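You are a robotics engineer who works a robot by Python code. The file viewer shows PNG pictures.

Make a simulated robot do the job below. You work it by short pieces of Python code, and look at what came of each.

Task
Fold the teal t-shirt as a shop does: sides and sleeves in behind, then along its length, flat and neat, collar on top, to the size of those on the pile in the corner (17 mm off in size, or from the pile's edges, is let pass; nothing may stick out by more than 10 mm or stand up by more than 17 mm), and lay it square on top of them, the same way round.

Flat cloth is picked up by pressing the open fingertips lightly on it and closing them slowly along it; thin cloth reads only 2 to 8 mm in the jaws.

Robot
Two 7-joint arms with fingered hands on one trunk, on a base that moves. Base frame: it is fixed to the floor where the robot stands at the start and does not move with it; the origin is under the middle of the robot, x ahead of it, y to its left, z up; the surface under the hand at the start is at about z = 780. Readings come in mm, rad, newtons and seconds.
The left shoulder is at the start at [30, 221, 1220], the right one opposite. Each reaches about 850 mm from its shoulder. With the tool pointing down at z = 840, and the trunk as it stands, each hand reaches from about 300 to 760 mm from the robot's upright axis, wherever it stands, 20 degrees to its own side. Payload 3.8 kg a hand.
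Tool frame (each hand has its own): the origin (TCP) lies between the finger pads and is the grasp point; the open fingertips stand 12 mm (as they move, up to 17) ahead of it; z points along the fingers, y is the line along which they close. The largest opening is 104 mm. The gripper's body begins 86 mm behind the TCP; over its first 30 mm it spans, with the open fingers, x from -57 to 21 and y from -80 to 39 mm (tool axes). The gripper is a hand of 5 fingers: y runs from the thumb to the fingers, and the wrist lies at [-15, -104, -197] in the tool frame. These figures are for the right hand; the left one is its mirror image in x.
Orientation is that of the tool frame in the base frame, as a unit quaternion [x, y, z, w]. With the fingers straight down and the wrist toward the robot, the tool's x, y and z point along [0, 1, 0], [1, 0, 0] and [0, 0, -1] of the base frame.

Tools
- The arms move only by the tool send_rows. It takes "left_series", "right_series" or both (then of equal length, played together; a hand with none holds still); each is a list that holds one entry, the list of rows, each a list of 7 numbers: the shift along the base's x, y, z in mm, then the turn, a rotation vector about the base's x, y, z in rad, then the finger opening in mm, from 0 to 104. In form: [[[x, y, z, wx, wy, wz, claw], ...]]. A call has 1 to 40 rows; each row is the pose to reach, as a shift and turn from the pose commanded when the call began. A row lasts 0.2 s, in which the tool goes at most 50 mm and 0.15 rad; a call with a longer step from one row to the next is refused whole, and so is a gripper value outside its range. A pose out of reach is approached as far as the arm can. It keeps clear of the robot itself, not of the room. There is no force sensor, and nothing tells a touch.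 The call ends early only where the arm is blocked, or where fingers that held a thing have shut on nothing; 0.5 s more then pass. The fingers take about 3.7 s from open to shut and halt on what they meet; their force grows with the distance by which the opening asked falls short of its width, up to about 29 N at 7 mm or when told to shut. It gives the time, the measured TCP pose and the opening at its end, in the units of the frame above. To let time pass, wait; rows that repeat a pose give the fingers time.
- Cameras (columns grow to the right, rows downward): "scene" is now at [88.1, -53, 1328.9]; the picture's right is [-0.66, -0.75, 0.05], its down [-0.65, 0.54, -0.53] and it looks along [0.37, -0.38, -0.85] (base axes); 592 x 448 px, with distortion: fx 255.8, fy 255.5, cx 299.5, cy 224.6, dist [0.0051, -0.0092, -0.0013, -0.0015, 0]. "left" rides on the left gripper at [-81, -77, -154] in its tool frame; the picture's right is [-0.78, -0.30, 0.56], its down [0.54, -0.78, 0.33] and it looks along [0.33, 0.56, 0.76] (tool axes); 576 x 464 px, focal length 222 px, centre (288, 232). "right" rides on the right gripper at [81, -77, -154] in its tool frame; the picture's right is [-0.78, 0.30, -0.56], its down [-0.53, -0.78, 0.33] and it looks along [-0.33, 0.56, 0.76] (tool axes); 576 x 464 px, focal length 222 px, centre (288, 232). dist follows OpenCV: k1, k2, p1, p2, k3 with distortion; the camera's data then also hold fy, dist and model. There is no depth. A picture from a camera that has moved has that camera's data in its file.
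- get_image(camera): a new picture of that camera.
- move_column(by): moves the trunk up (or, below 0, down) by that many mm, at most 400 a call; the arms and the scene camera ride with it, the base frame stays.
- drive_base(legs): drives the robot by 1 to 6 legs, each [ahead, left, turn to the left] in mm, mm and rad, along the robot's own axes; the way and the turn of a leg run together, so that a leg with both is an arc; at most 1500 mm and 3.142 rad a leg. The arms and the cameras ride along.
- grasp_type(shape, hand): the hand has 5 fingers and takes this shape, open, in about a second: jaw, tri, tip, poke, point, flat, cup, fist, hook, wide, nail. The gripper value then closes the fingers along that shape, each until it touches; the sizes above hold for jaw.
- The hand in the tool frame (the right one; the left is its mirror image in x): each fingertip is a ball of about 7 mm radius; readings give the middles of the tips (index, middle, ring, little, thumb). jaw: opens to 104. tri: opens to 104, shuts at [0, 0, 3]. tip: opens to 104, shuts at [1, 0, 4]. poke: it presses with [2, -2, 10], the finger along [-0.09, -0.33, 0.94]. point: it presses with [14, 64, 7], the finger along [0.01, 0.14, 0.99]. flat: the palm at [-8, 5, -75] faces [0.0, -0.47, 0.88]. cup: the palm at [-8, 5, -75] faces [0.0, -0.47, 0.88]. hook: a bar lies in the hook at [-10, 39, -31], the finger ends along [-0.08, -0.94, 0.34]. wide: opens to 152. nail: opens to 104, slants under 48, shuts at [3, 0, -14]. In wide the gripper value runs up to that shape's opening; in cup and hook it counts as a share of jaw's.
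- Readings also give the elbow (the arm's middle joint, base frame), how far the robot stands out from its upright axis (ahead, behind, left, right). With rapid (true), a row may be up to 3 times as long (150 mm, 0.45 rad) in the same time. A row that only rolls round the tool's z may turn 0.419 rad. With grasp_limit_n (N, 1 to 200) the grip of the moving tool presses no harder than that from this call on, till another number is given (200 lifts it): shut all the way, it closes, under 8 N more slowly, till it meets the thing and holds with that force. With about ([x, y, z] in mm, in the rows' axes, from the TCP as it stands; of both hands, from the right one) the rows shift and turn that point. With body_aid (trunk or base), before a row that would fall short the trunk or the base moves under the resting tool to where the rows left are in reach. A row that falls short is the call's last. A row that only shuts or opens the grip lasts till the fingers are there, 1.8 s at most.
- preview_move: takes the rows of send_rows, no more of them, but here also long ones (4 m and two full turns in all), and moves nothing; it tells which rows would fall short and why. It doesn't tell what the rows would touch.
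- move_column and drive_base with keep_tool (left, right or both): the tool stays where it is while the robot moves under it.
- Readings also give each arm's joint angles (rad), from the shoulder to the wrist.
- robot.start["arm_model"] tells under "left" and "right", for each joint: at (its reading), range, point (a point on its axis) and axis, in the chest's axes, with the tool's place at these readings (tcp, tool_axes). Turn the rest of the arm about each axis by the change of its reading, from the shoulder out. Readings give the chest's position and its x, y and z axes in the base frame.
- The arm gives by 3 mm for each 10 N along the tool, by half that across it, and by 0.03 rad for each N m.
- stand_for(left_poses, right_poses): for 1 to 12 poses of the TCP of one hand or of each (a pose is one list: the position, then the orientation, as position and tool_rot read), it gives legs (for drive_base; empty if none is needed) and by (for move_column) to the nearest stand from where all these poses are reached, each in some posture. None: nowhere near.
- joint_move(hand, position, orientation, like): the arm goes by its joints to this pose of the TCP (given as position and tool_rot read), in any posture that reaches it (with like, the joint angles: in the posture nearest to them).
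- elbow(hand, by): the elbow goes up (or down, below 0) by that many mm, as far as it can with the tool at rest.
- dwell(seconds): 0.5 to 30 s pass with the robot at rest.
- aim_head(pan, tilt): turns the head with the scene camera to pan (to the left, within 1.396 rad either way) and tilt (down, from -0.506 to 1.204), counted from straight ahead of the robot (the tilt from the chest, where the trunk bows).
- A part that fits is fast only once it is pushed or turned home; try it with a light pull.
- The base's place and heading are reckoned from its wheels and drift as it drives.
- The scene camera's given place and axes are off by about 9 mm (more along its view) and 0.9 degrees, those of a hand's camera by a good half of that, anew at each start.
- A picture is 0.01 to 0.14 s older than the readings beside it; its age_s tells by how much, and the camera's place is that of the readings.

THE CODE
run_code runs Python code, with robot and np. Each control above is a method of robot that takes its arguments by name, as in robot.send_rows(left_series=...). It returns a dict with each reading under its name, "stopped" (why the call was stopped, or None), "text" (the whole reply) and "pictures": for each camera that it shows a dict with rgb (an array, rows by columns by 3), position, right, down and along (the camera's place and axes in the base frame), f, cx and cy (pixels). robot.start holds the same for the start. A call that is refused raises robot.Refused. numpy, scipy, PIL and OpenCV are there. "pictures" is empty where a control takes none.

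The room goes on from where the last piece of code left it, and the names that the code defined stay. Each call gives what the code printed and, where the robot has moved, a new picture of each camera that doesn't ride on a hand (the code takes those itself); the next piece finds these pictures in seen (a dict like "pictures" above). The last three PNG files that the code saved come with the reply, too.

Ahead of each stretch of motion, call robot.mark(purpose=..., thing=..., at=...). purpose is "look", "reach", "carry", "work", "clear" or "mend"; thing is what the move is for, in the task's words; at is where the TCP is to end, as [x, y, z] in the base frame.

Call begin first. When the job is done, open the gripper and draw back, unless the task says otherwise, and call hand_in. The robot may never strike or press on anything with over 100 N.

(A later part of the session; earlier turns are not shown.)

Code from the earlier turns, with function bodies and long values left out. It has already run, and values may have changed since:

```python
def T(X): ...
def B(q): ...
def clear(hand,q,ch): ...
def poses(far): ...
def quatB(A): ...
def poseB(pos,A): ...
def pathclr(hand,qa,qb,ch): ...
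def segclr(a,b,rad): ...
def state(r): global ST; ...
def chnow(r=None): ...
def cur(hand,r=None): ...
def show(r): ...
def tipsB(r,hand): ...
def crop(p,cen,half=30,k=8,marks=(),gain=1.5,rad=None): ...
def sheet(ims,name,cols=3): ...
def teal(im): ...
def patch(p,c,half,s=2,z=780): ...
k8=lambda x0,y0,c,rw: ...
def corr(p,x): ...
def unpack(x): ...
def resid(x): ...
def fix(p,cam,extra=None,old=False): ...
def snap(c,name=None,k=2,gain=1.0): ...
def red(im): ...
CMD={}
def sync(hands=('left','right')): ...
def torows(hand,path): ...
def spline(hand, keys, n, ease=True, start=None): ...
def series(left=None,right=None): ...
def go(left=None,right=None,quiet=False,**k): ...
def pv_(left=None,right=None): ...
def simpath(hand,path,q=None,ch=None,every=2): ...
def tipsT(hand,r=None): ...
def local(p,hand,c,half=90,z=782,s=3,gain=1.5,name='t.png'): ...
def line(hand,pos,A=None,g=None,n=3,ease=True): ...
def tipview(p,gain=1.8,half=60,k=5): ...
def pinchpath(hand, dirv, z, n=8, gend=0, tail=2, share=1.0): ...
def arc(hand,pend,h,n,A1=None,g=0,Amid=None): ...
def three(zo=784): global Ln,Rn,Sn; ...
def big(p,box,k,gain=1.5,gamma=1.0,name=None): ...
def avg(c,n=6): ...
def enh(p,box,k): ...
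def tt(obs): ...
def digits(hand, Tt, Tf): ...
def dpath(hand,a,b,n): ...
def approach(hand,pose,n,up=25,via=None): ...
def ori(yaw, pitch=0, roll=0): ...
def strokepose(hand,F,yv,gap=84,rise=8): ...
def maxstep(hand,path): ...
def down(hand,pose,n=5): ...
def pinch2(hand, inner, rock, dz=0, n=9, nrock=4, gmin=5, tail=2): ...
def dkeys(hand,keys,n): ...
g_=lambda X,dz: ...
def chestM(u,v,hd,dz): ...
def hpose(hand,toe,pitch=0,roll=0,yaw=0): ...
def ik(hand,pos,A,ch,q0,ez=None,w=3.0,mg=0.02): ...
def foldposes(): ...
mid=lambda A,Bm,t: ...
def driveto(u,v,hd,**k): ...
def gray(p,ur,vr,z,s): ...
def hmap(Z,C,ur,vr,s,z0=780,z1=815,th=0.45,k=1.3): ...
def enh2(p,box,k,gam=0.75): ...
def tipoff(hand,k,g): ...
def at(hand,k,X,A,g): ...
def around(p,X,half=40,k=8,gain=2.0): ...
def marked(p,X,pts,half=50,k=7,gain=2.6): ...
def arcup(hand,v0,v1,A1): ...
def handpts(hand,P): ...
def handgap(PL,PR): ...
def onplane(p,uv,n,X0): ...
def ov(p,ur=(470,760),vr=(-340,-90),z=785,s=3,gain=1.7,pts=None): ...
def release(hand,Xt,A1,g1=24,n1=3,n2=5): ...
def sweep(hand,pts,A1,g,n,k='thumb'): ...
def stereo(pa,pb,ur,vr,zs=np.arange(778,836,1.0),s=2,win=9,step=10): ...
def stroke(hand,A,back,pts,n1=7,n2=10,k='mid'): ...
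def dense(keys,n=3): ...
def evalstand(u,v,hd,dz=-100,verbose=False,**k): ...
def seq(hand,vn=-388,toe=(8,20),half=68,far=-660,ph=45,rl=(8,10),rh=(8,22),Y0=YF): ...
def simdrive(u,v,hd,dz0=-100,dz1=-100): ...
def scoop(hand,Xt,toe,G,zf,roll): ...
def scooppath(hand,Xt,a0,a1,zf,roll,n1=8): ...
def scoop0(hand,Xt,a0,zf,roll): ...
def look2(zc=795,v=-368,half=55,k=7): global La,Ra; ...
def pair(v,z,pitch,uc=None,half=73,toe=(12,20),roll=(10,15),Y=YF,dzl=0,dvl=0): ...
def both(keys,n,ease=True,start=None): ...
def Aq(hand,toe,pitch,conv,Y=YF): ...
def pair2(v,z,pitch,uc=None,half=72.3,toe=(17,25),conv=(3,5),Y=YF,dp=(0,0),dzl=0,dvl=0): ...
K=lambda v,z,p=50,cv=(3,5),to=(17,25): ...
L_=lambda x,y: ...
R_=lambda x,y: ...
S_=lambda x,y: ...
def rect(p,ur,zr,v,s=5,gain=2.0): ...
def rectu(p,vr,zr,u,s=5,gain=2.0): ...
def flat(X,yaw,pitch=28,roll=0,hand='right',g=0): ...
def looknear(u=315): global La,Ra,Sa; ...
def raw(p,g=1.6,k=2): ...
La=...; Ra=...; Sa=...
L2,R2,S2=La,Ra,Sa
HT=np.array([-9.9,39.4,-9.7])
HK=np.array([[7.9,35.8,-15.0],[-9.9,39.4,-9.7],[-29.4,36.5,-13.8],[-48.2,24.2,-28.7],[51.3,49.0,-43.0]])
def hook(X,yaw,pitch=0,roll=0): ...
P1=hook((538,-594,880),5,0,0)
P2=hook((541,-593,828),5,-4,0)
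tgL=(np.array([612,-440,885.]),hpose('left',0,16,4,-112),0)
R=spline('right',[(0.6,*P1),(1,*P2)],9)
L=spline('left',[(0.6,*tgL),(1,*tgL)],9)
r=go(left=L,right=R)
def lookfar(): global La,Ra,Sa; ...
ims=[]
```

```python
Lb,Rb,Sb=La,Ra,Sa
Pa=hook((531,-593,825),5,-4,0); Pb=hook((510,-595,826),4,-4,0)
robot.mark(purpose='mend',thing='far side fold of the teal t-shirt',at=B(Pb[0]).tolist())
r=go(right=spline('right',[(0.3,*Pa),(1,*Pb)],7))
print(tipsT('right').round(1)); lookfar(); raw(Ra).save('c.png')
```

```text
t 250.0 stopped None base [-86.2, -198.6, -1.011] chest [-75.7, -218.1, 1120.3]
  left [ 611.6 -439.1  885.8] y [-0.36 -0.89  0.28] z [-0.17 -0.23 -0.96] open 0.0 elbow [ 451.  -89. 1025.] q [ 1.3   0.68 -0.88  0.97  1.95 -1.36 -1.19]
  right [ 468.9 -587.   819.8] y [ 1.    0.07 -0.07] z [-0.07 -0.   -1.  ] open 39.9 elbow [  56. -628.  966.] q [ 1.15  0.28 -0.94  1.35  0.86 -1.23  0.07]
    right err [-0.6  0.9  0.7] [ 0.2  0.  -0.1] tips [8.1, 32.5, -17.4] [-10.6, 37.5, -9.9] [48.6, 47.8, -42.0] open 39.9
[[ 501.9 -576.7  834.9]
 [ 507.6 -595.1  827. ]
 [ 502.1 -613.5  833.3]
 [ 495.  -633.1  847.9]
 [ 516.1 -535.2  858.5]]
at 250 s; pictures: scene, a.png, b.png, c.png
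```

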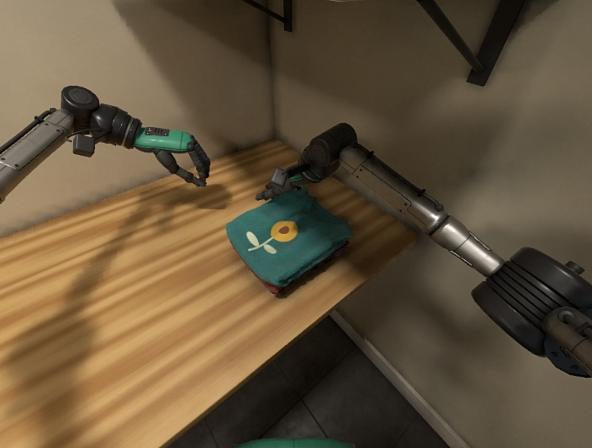

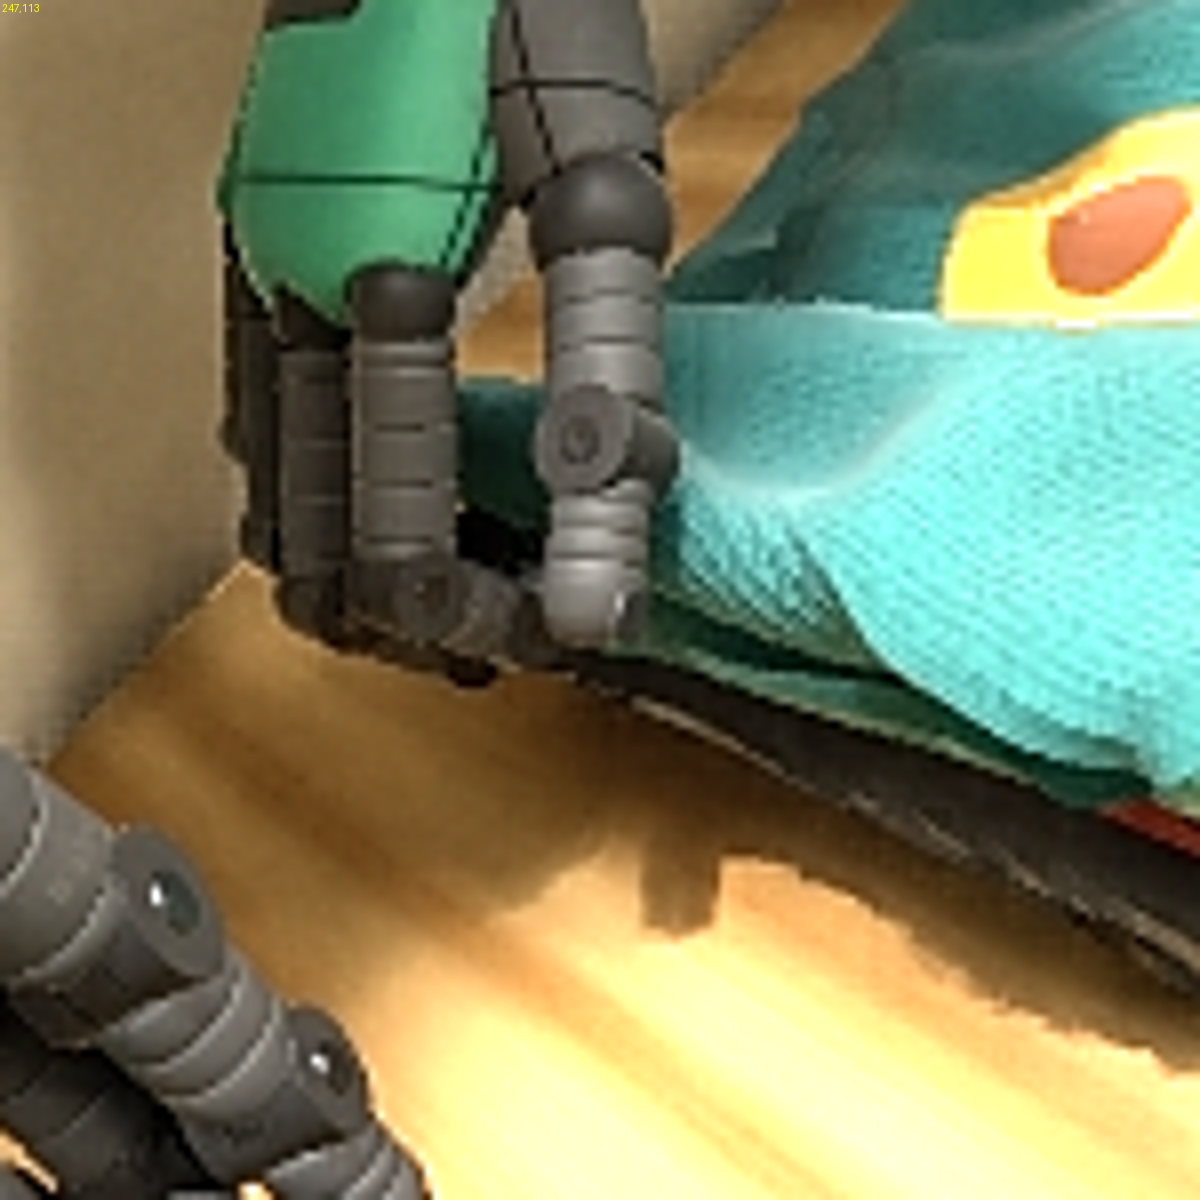

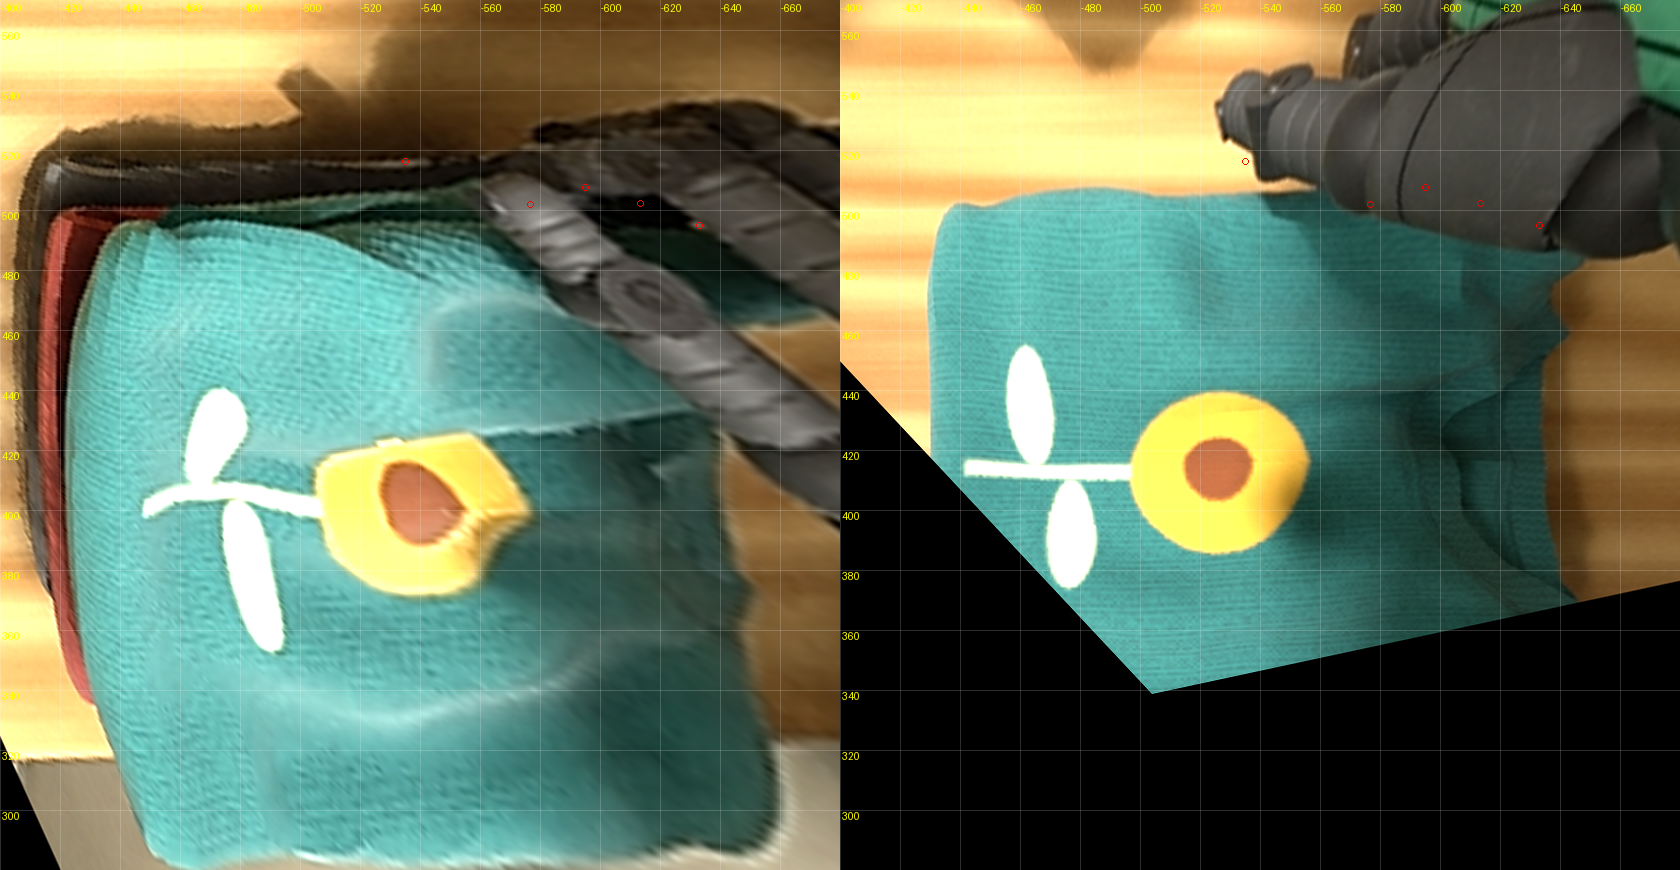

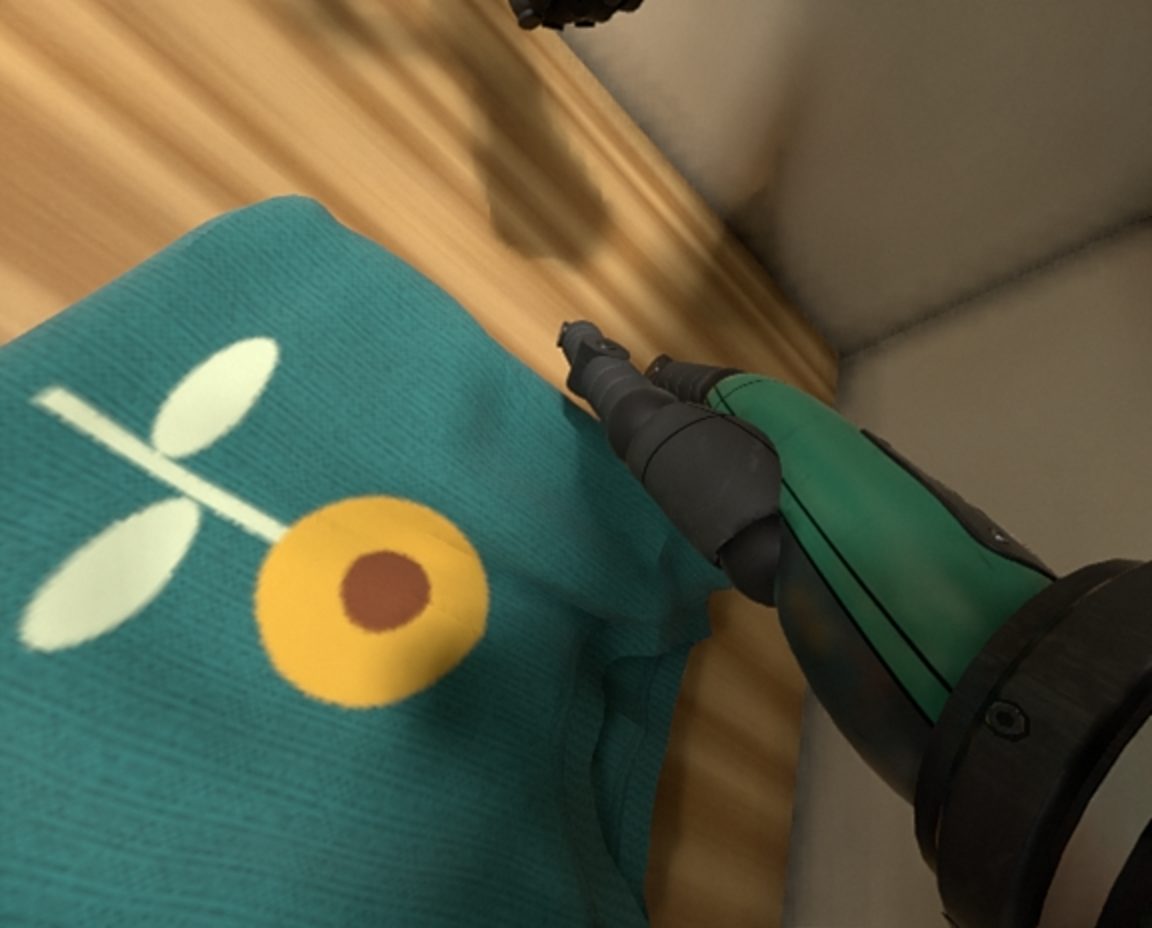

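```python
Pc=hook((497,-596,828),3,-4,4)
robot.mark(purpose='mend',thing='far side fold of the teal t-shirt',at=B(Pc[0]).tolist())
r=go(right=line('right',Pc[0],Pc[1],104,n=4))
print(tipsT('right').round(1)); lookfar(); raw(Ra).save('c.png')
```

```text
t 251.3 stopped None base [-86.2, -198.6, -1.011] chest [-75.7, -218.1, 1120.2]
  left [ 611.6 -439.1  885.8] y [-0.36 -0.89  0.28] z [-0.17 -0.23 -0.96] open 0.0 elbow [ 451.  -89. 1025.] q [ 1.3   0.68 -0.88  0.97  1.95 -1.36 -1.19]
  right [ 456.  -586.5  822.8] y [ 1.    0.06 -0.07] z [-0.08  0.07 -0.99] open 39.9 elbow [  44. -633.  961.] q [ 1.12  0.32 -0.9   1.39  0.92 -1.25  0.08]
    right err [-0.6  1.   1. ] [0.1 0.1 0.2] tips [8.1, 32.5, -17.4] [-10.6, 37.5, -9.9] [48.6, 47.8, -42.0] open 39.9
[[ 489.3 -577.8  838.3]
 [ 494.6 -595.6  829.2]
 [ 488.8 -614.4  834.3]
 [ 481.5 -634.7  847.6]
 [ 504.3 -538.2  864.6]]
at 251 s; pictures: scene, a.png, b.png, c.png
```

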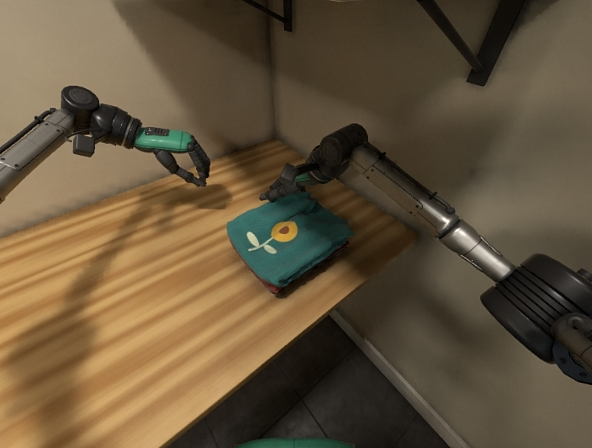

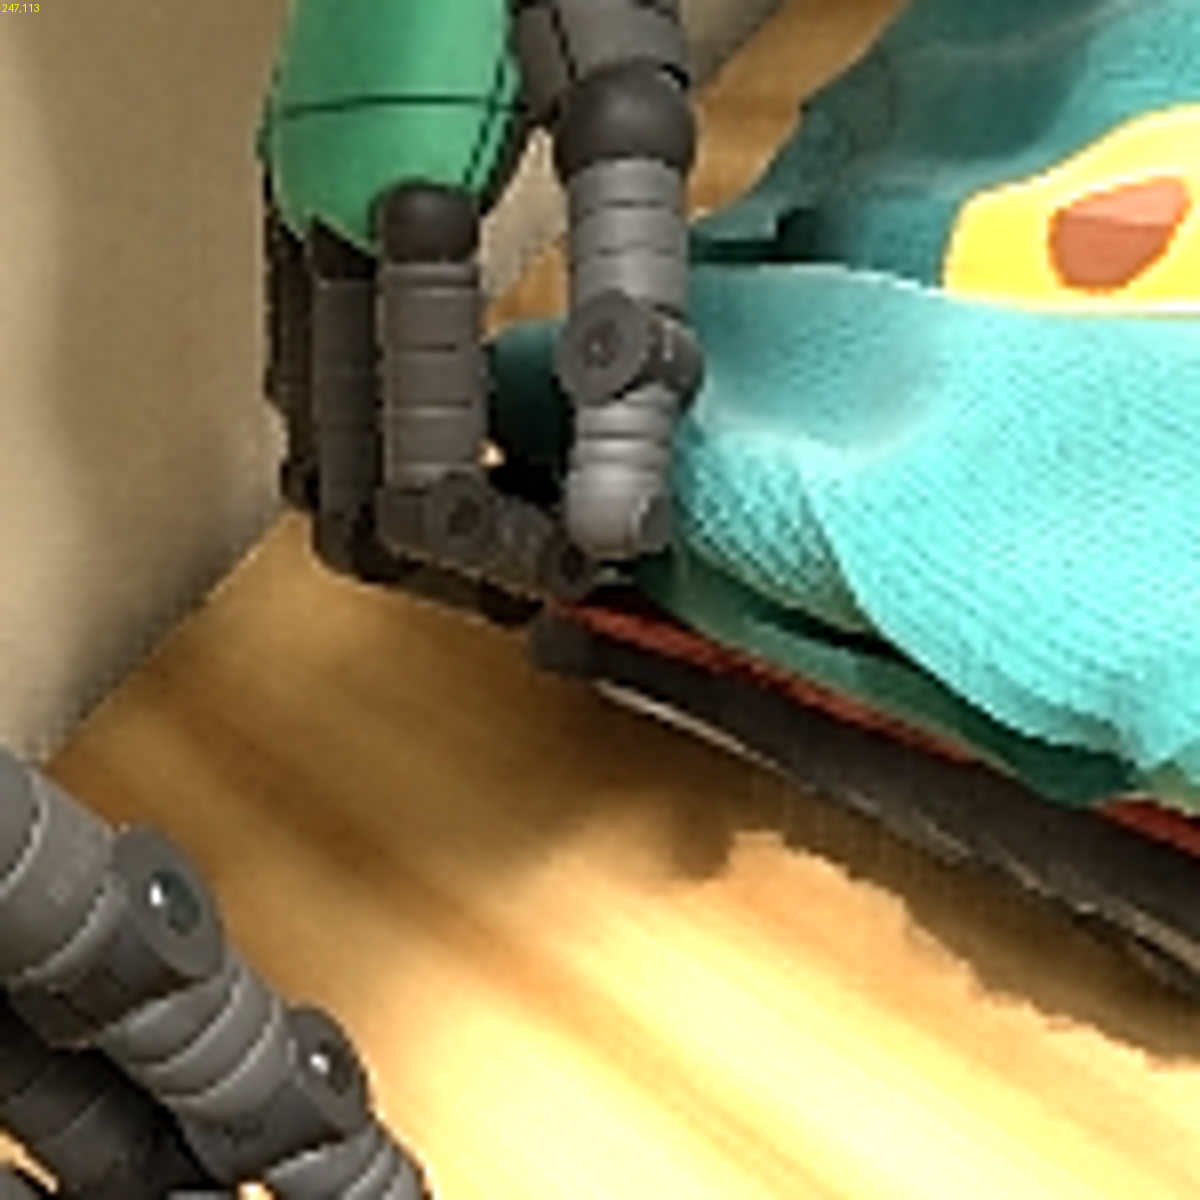

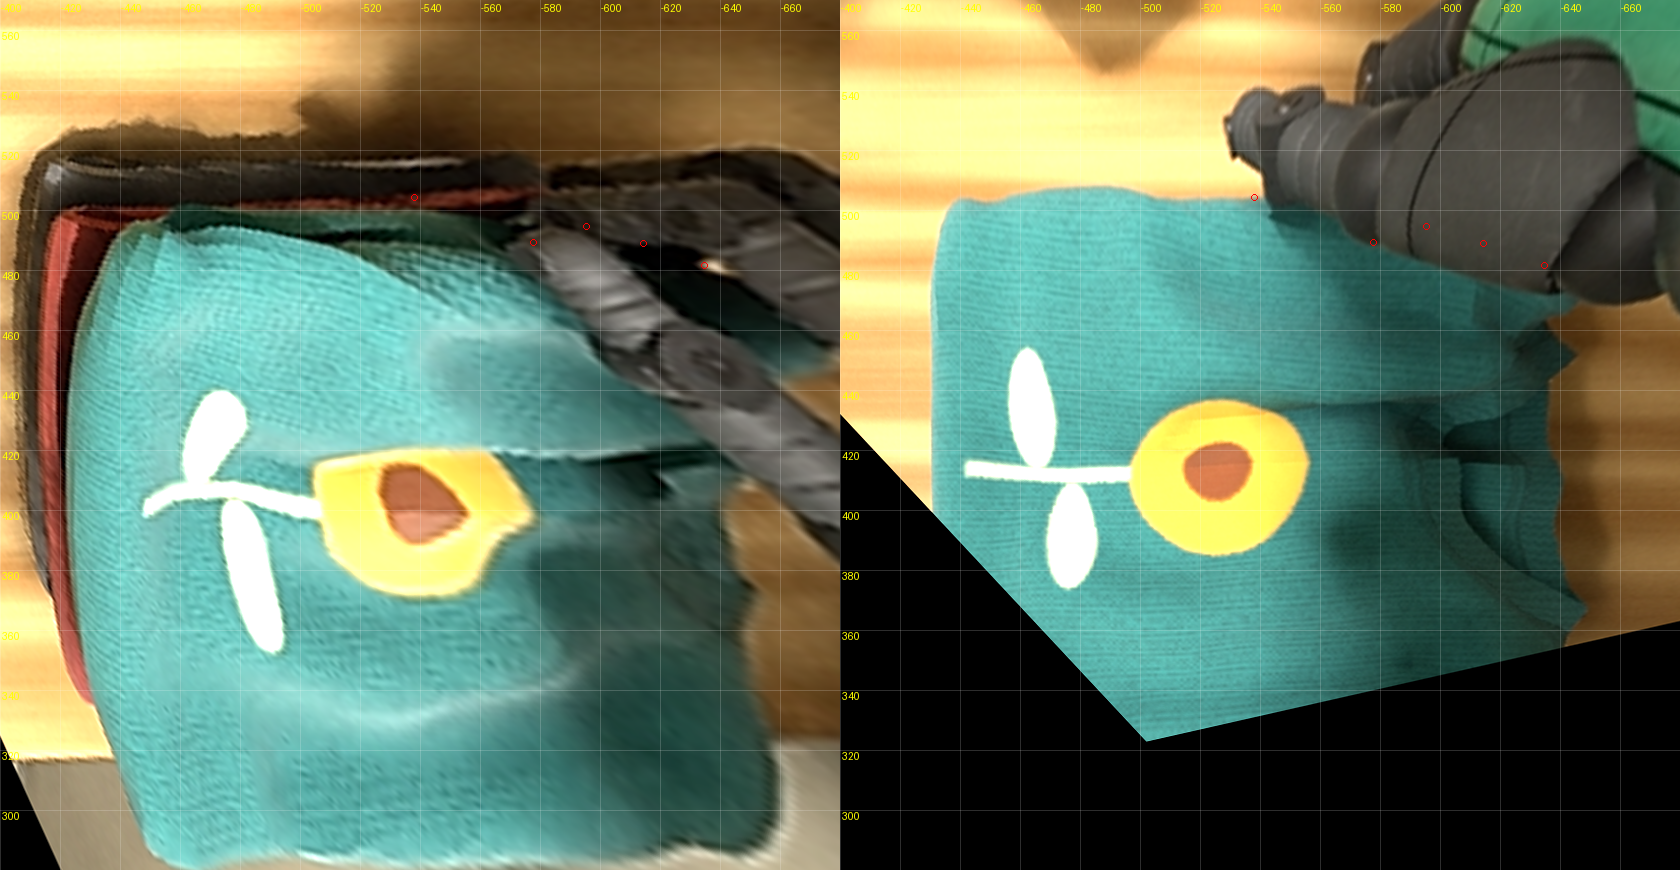

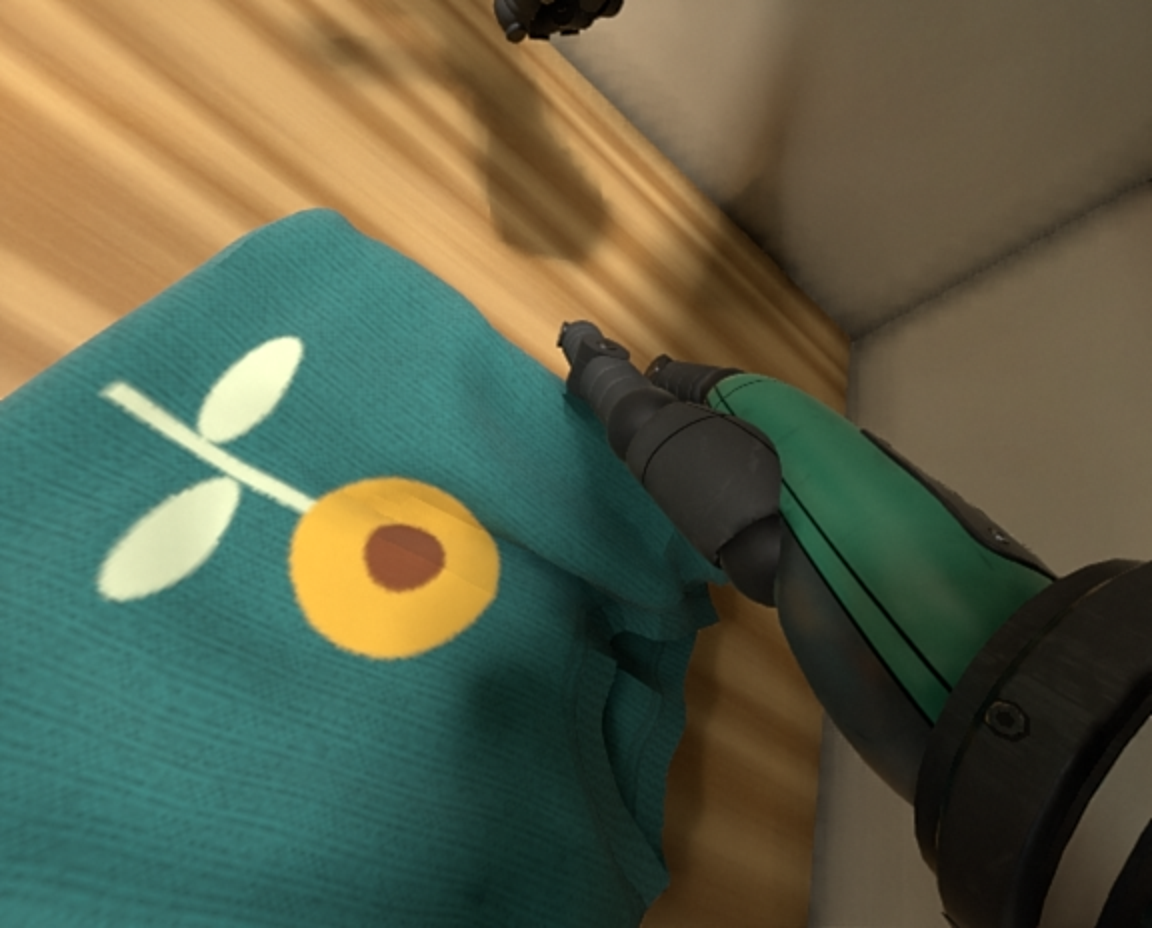

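```python
Lc,Rc,Sc=La,Ra,Sa
Pd=hook((528,-595,829),3,-4,4); Pe=hook((538,-594,850),3,-2,3); Pf=hook((520,-600,895),3,4,0)
robot.mark(purpose='mend',thing='far side fold of the teal t-shirt',at=B(Pf[0]).tolist())
path=spline('right',[(0.5,*Pd),(0.72,*Pe),(1,*Pf)],10); print(maxstep('right',path),[(p+A@HT).round().tolist() for p,A,g in path])
r=go(right=path)
lookfar(); raw(Ra).save('c.png')
```

```text
(np.float64(15.1), 0.044) [[502.0, -596.0, 828.0], [508.0, -596.0, 828.0], [514.0, -596.0, 828.0], [521.0, -595.0, 829.0], [528.0, -595.0, 829.0], [535.0, -594.0, 838.0], [538.0, -594.0, 853.0], [534.0, -595.0, 868.0], [527.0, -598.0, 883.0], [520.0, -600.0, 895.0]]
t 253.7 stopped None base [-86.2, -198.6, -1.011] chest [-75.9, -217.9, 1120.5]
  left [ 611.4 -439.2  885.8] y [-0.36 -0.89  0.28] z [-0.17 -0.23 -0.96] open 0.0 elbow [ 451.  -89. 1025.] q [ 1.3   0.68 -0.88  0.96  1.95 -1.36 -1.19]
  right [ 480.2 -590.8  883. ] y [1.   0.05 0.07] z [ 0.07  0.   -1.  ] open 39.9 elbow [  50. -641.  978.] q [ 1.19  0.33 -0.89  1.46  0.87 -1.21  0.11]
    right err [-0.7  1.4  0.4] [-0.   0.1  0.1] tips [8.1, 32.5, -17.4] [-10.6, 37.5, -9.9] [48.6, 47.8, -42.0] open 39.9
at 254 s; pictures: scene, a.png, b.png, c.png
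```

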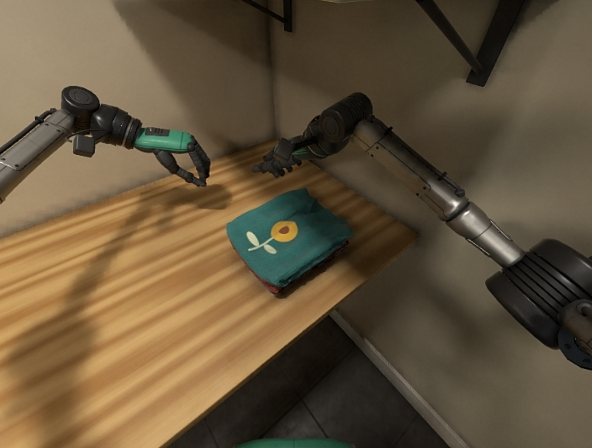

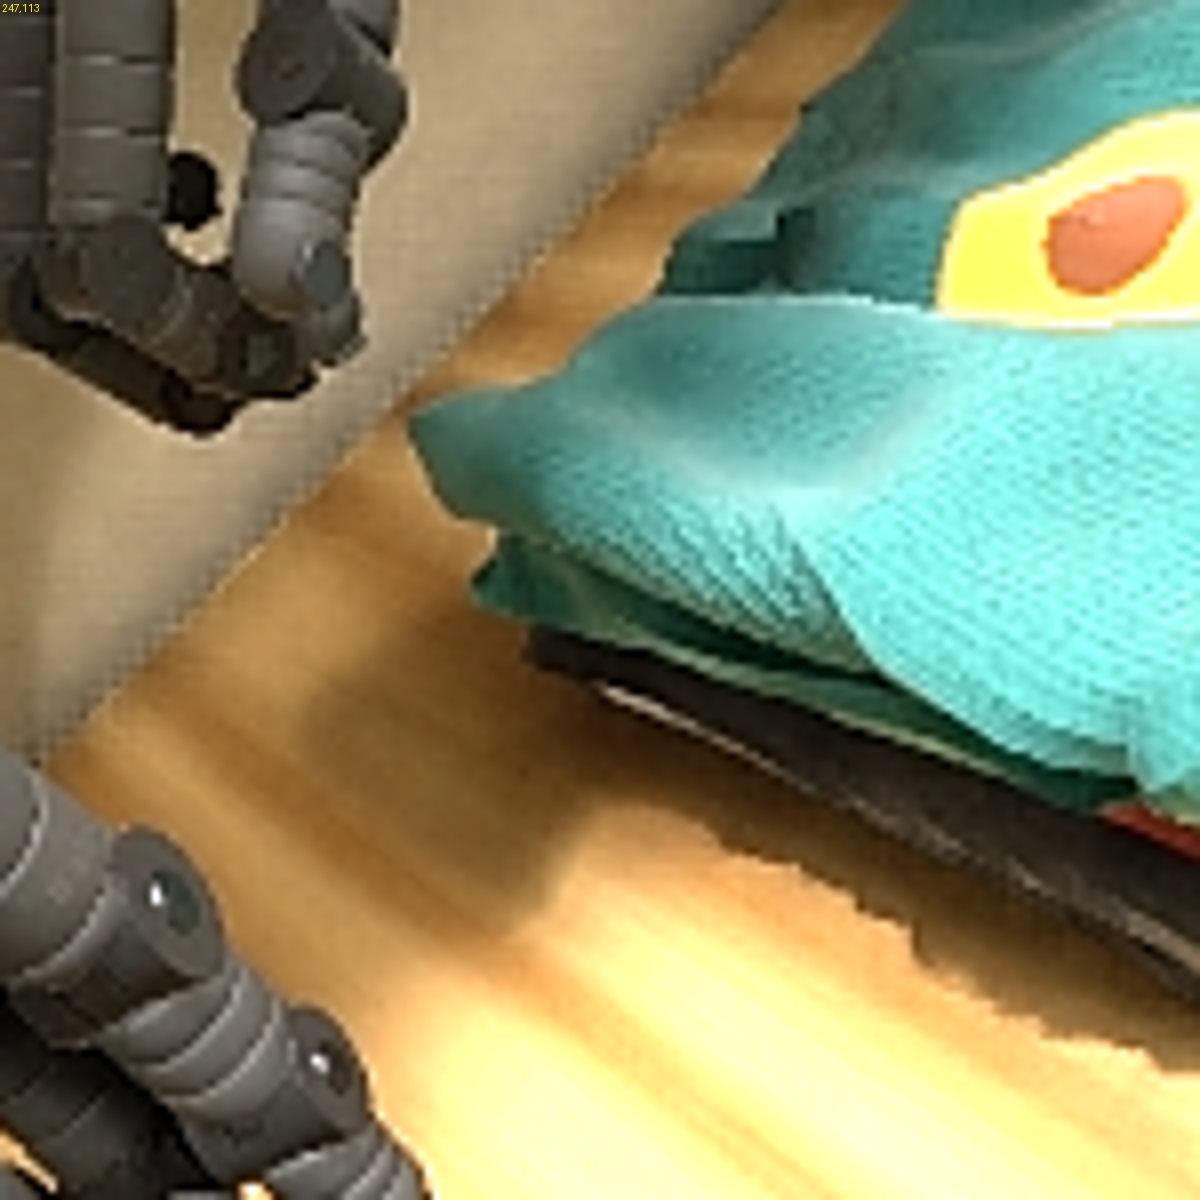

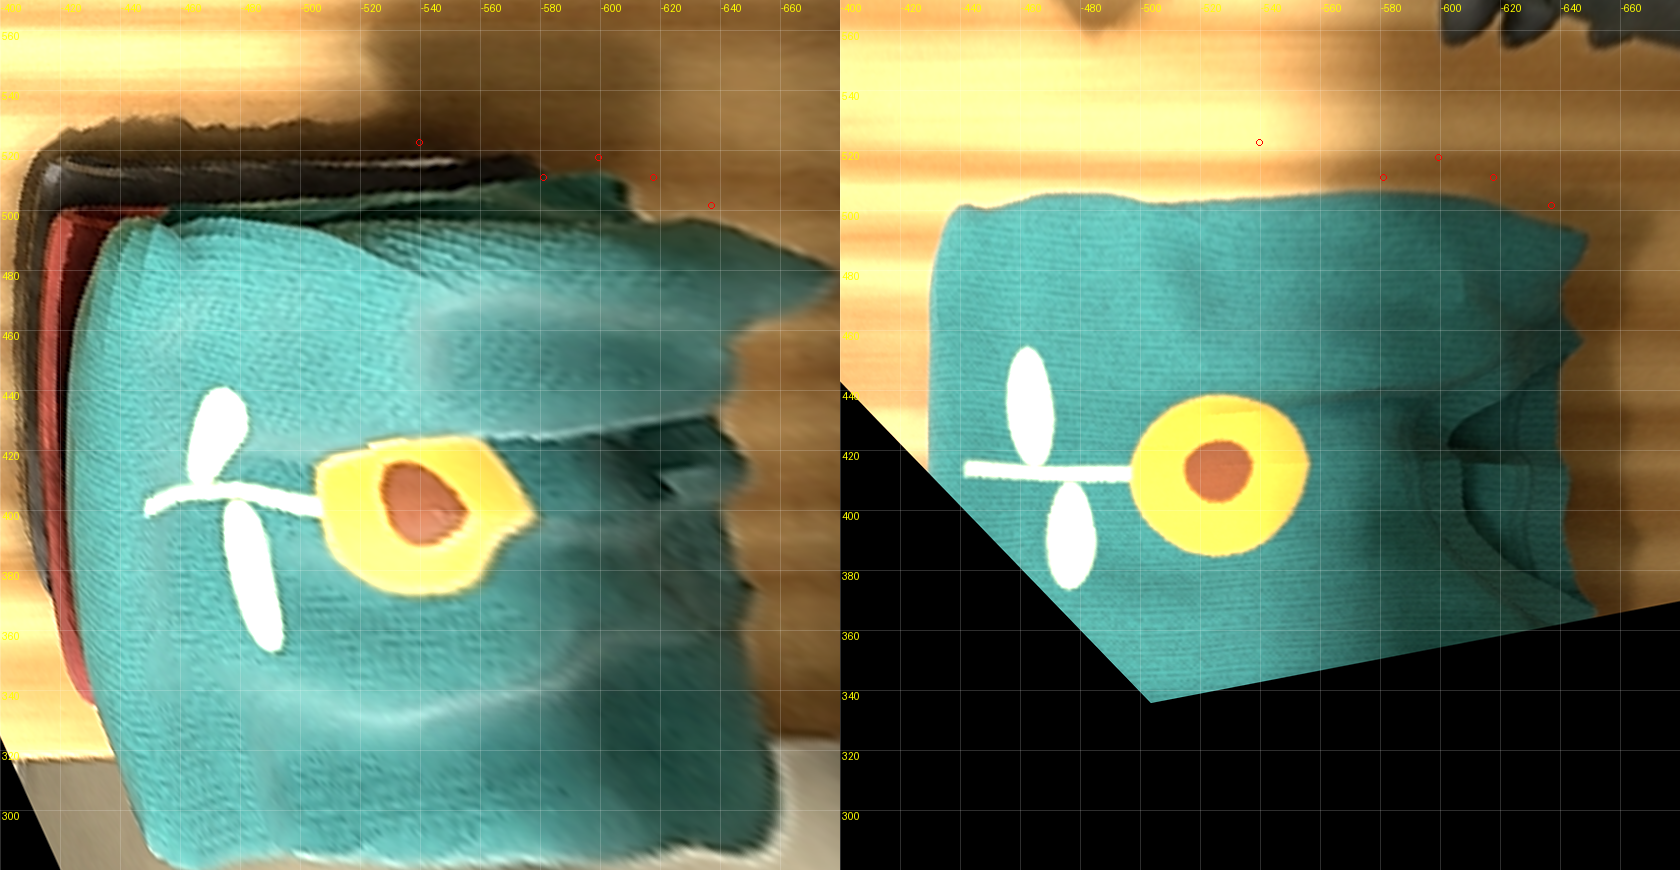

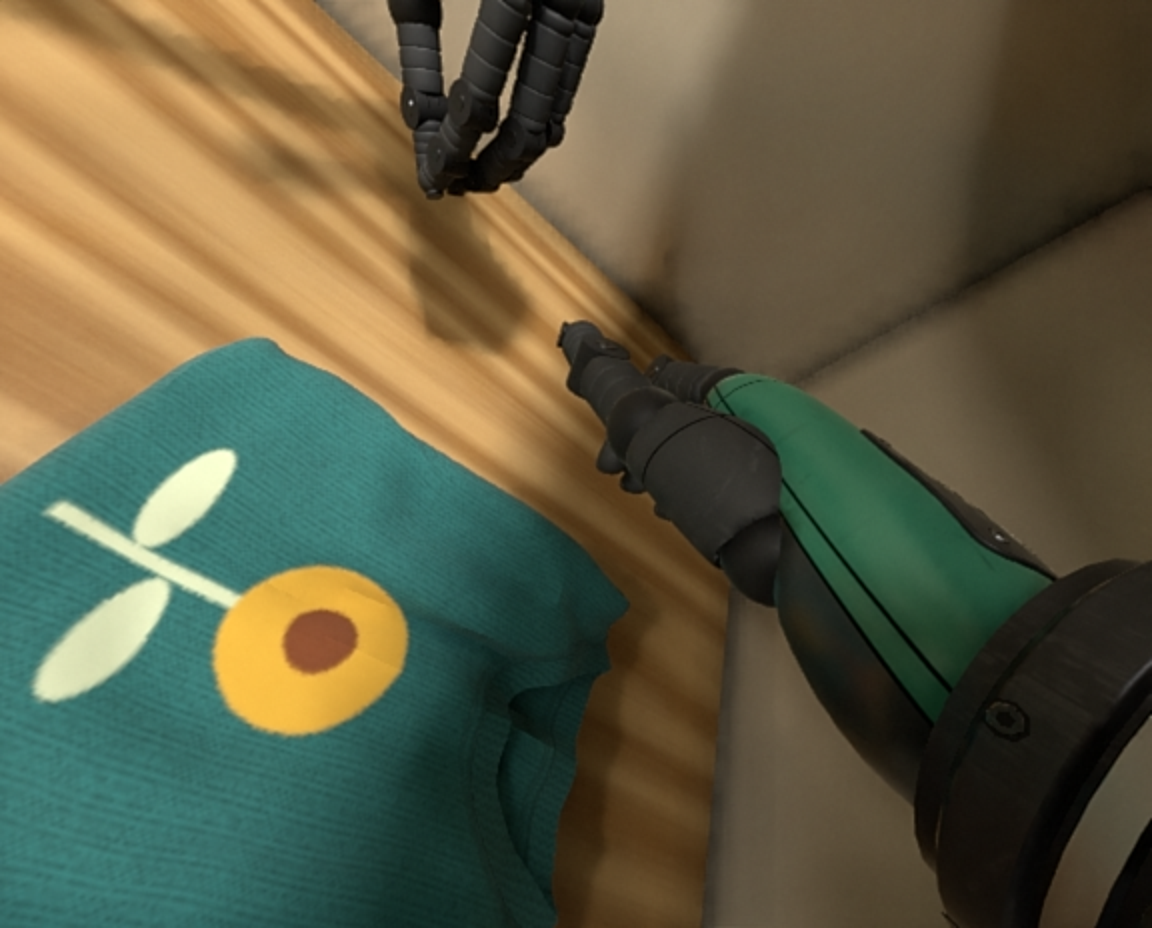

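```python
Ld,Rd,Sd=La,Ra,Sa
HK=np.array(ST['right_fingertips']); HT=HK[1].copy()
for P in [hook((490,-603,826),8,-12,0),hook((490,-497,830),12,-8,10)]:
    print((HK@P[1].T+P[0]).round().tolist(), handgap(CMD['left'],P))
Pa=hook((528,-602,850),8,-8,0); Pb=hook((524,-602,824),8,-12,0); Pc=hook((488,-604,826.5),8,-12,2)
path=spline('right',[(0.3,*Pa),(0.5,*Pb),(1,*Pc)],12); print(maxstep('right',path),[(p+A@HT).round().tolist() for p,A,g in path]); o=pv_(right=path)
sheet([ov(Ld,z=825,ur=(440,540),vr=(-680,-420),s=5,gain=3.2),ov(Rd,z=842,ur=(440,540),vr=(-680,-420),s=5,gain=2.6)],'a.png',1)
```

```text
[[484.0, -585.0, 834.0], [490.0, -603.0, 826.0], [487.0, -622.0, 833.0], [483.0, -641.0, 849.0], [498.0, -542.0, 855.0]] 146.35984240187165
[[483.0, -481.0, 841.0], [490.0, -497.0, 830.0], [487.0, -517.0, 834.0], [484.0, -539.0, 845.0], [495.0, -442.0, 870.0]] 80.55695911073158
(np.float64(14.6), 0.07) [[521.0, -601.0, 887.0], [524.0, -602.0, 877.0], [527.0, -603.0, 864.0], [528.0, -602.0, 851.0], [527.0, -602.0, 835.0], [524.0, -602.0, 824.0], [520.0, -602.0, 824.0], [514.0, -602.0, 824.0], [507.0, -603.0, 824.0], [500.0, -603.0, 825.0], [493.0, -604.0, 826.0], [488.0, -604.0, 826.0]]
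every row is in reach
right fingertips at the last pose, as now bent (base frame): [[253.0, -715.0, 836.0], [251.0, -733.0, 827.0], [243.0, -750.0, 834.0], [232.0, -768.0, 849.0], [281.0, -680.0, 858.0]]
at 254 s; pictures: scene, a.png
```

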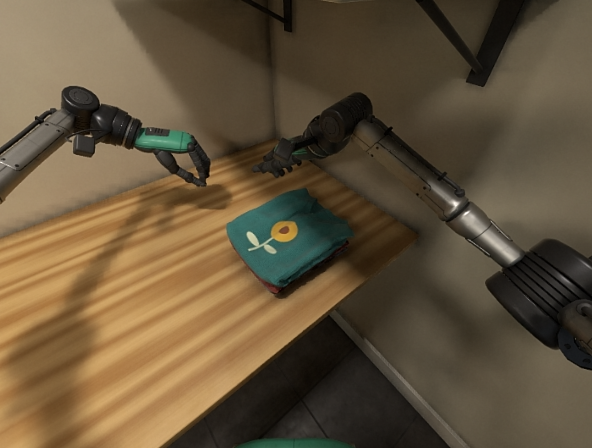

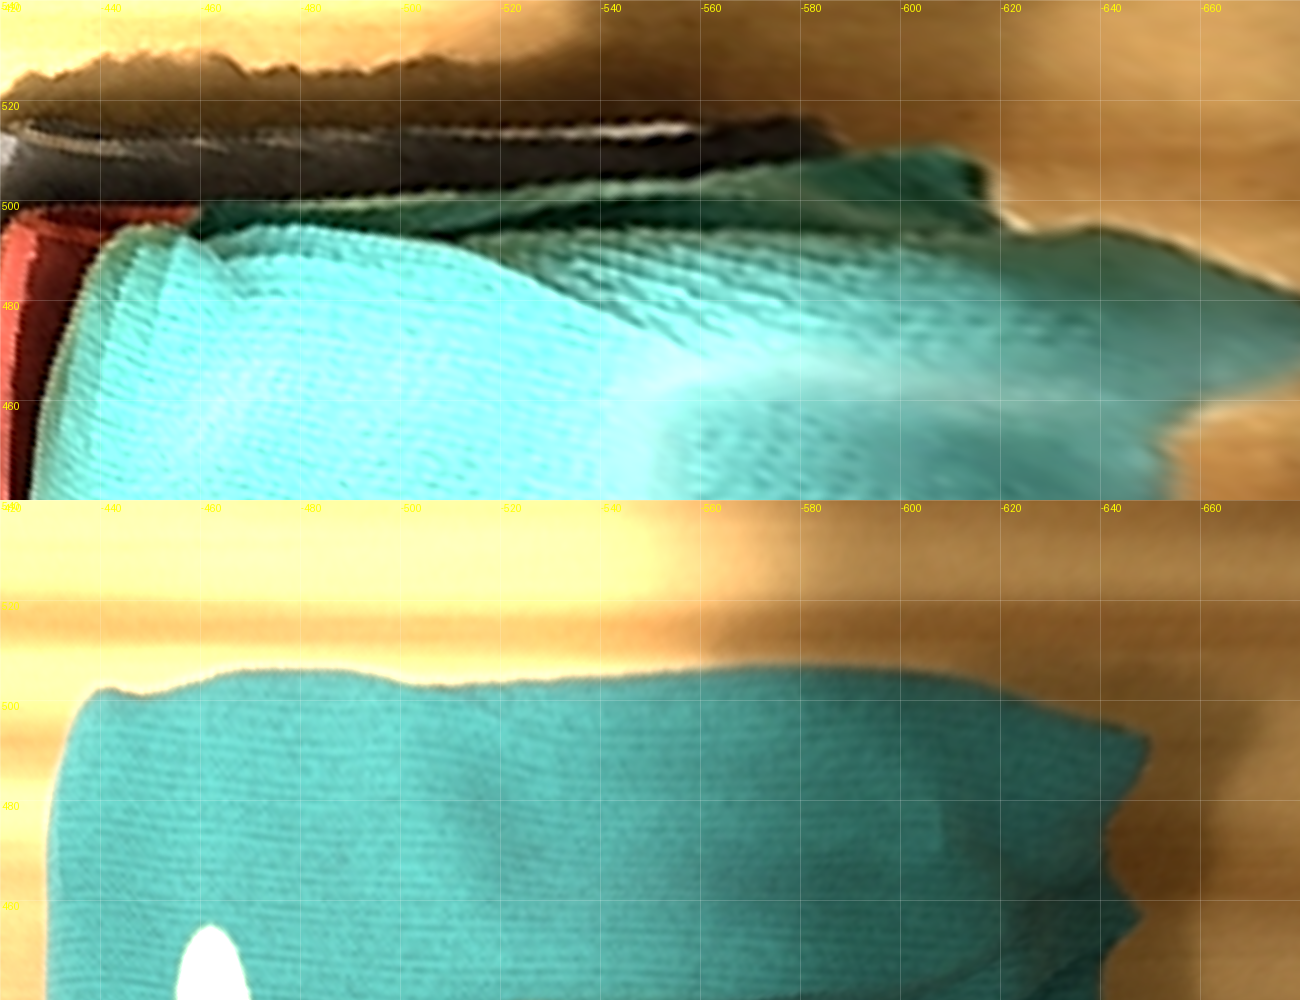

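```python
robot.mark(purpose='mend',thing='far hem corner of the teal t-shirt',at=B(Pc[0]).tolist())
r=go(right=path)
print(tipsT('right').round(1)); lookfar(); raw(Ra).save('c.png')
```

```text
t 256.5 stopped None base [-86.2, -198.6, -1.011] chest [-75.9, -217.9, 1120.5]
  left [ 611.4 -439.1  885.8] y [-0.36 -0.89  0.28] z [-0.17 -0.23 -0.96] open 0.0 elbow [ 451.  -89. 1025.] q [ 1.3   0.68 -0.88  0.96  1.95 -1.36 -1.19]
  right [ 448.2 -597.5  825.6] y [ 0.97  0.13 -0.2 ] z [-0.21  0.   -0.98] open 39.9 elbow [  66. -631.  981.] q [ 1.21  0.27 -0.94  1.27  0.97 -1.36 -0.04]
    right err [0.  1.  0.6] [-0.1 -0.2 -0.2] tips [8.1, 32.5, -17.4] [-10.6, 37.5, -9.9] [48.6, 47.8, -42.0] open 39.9
[[ 482.3 -585.3  836.2]
 [ 488.  -603.1  827.3]
 [ 484.5 -621.9  834. ]
 [ 480.8 -642.1  849. ]
 [ 497.  -543.2  858.5]]
at 257 s; pictures: scene, a.png, b.png, c.png
```

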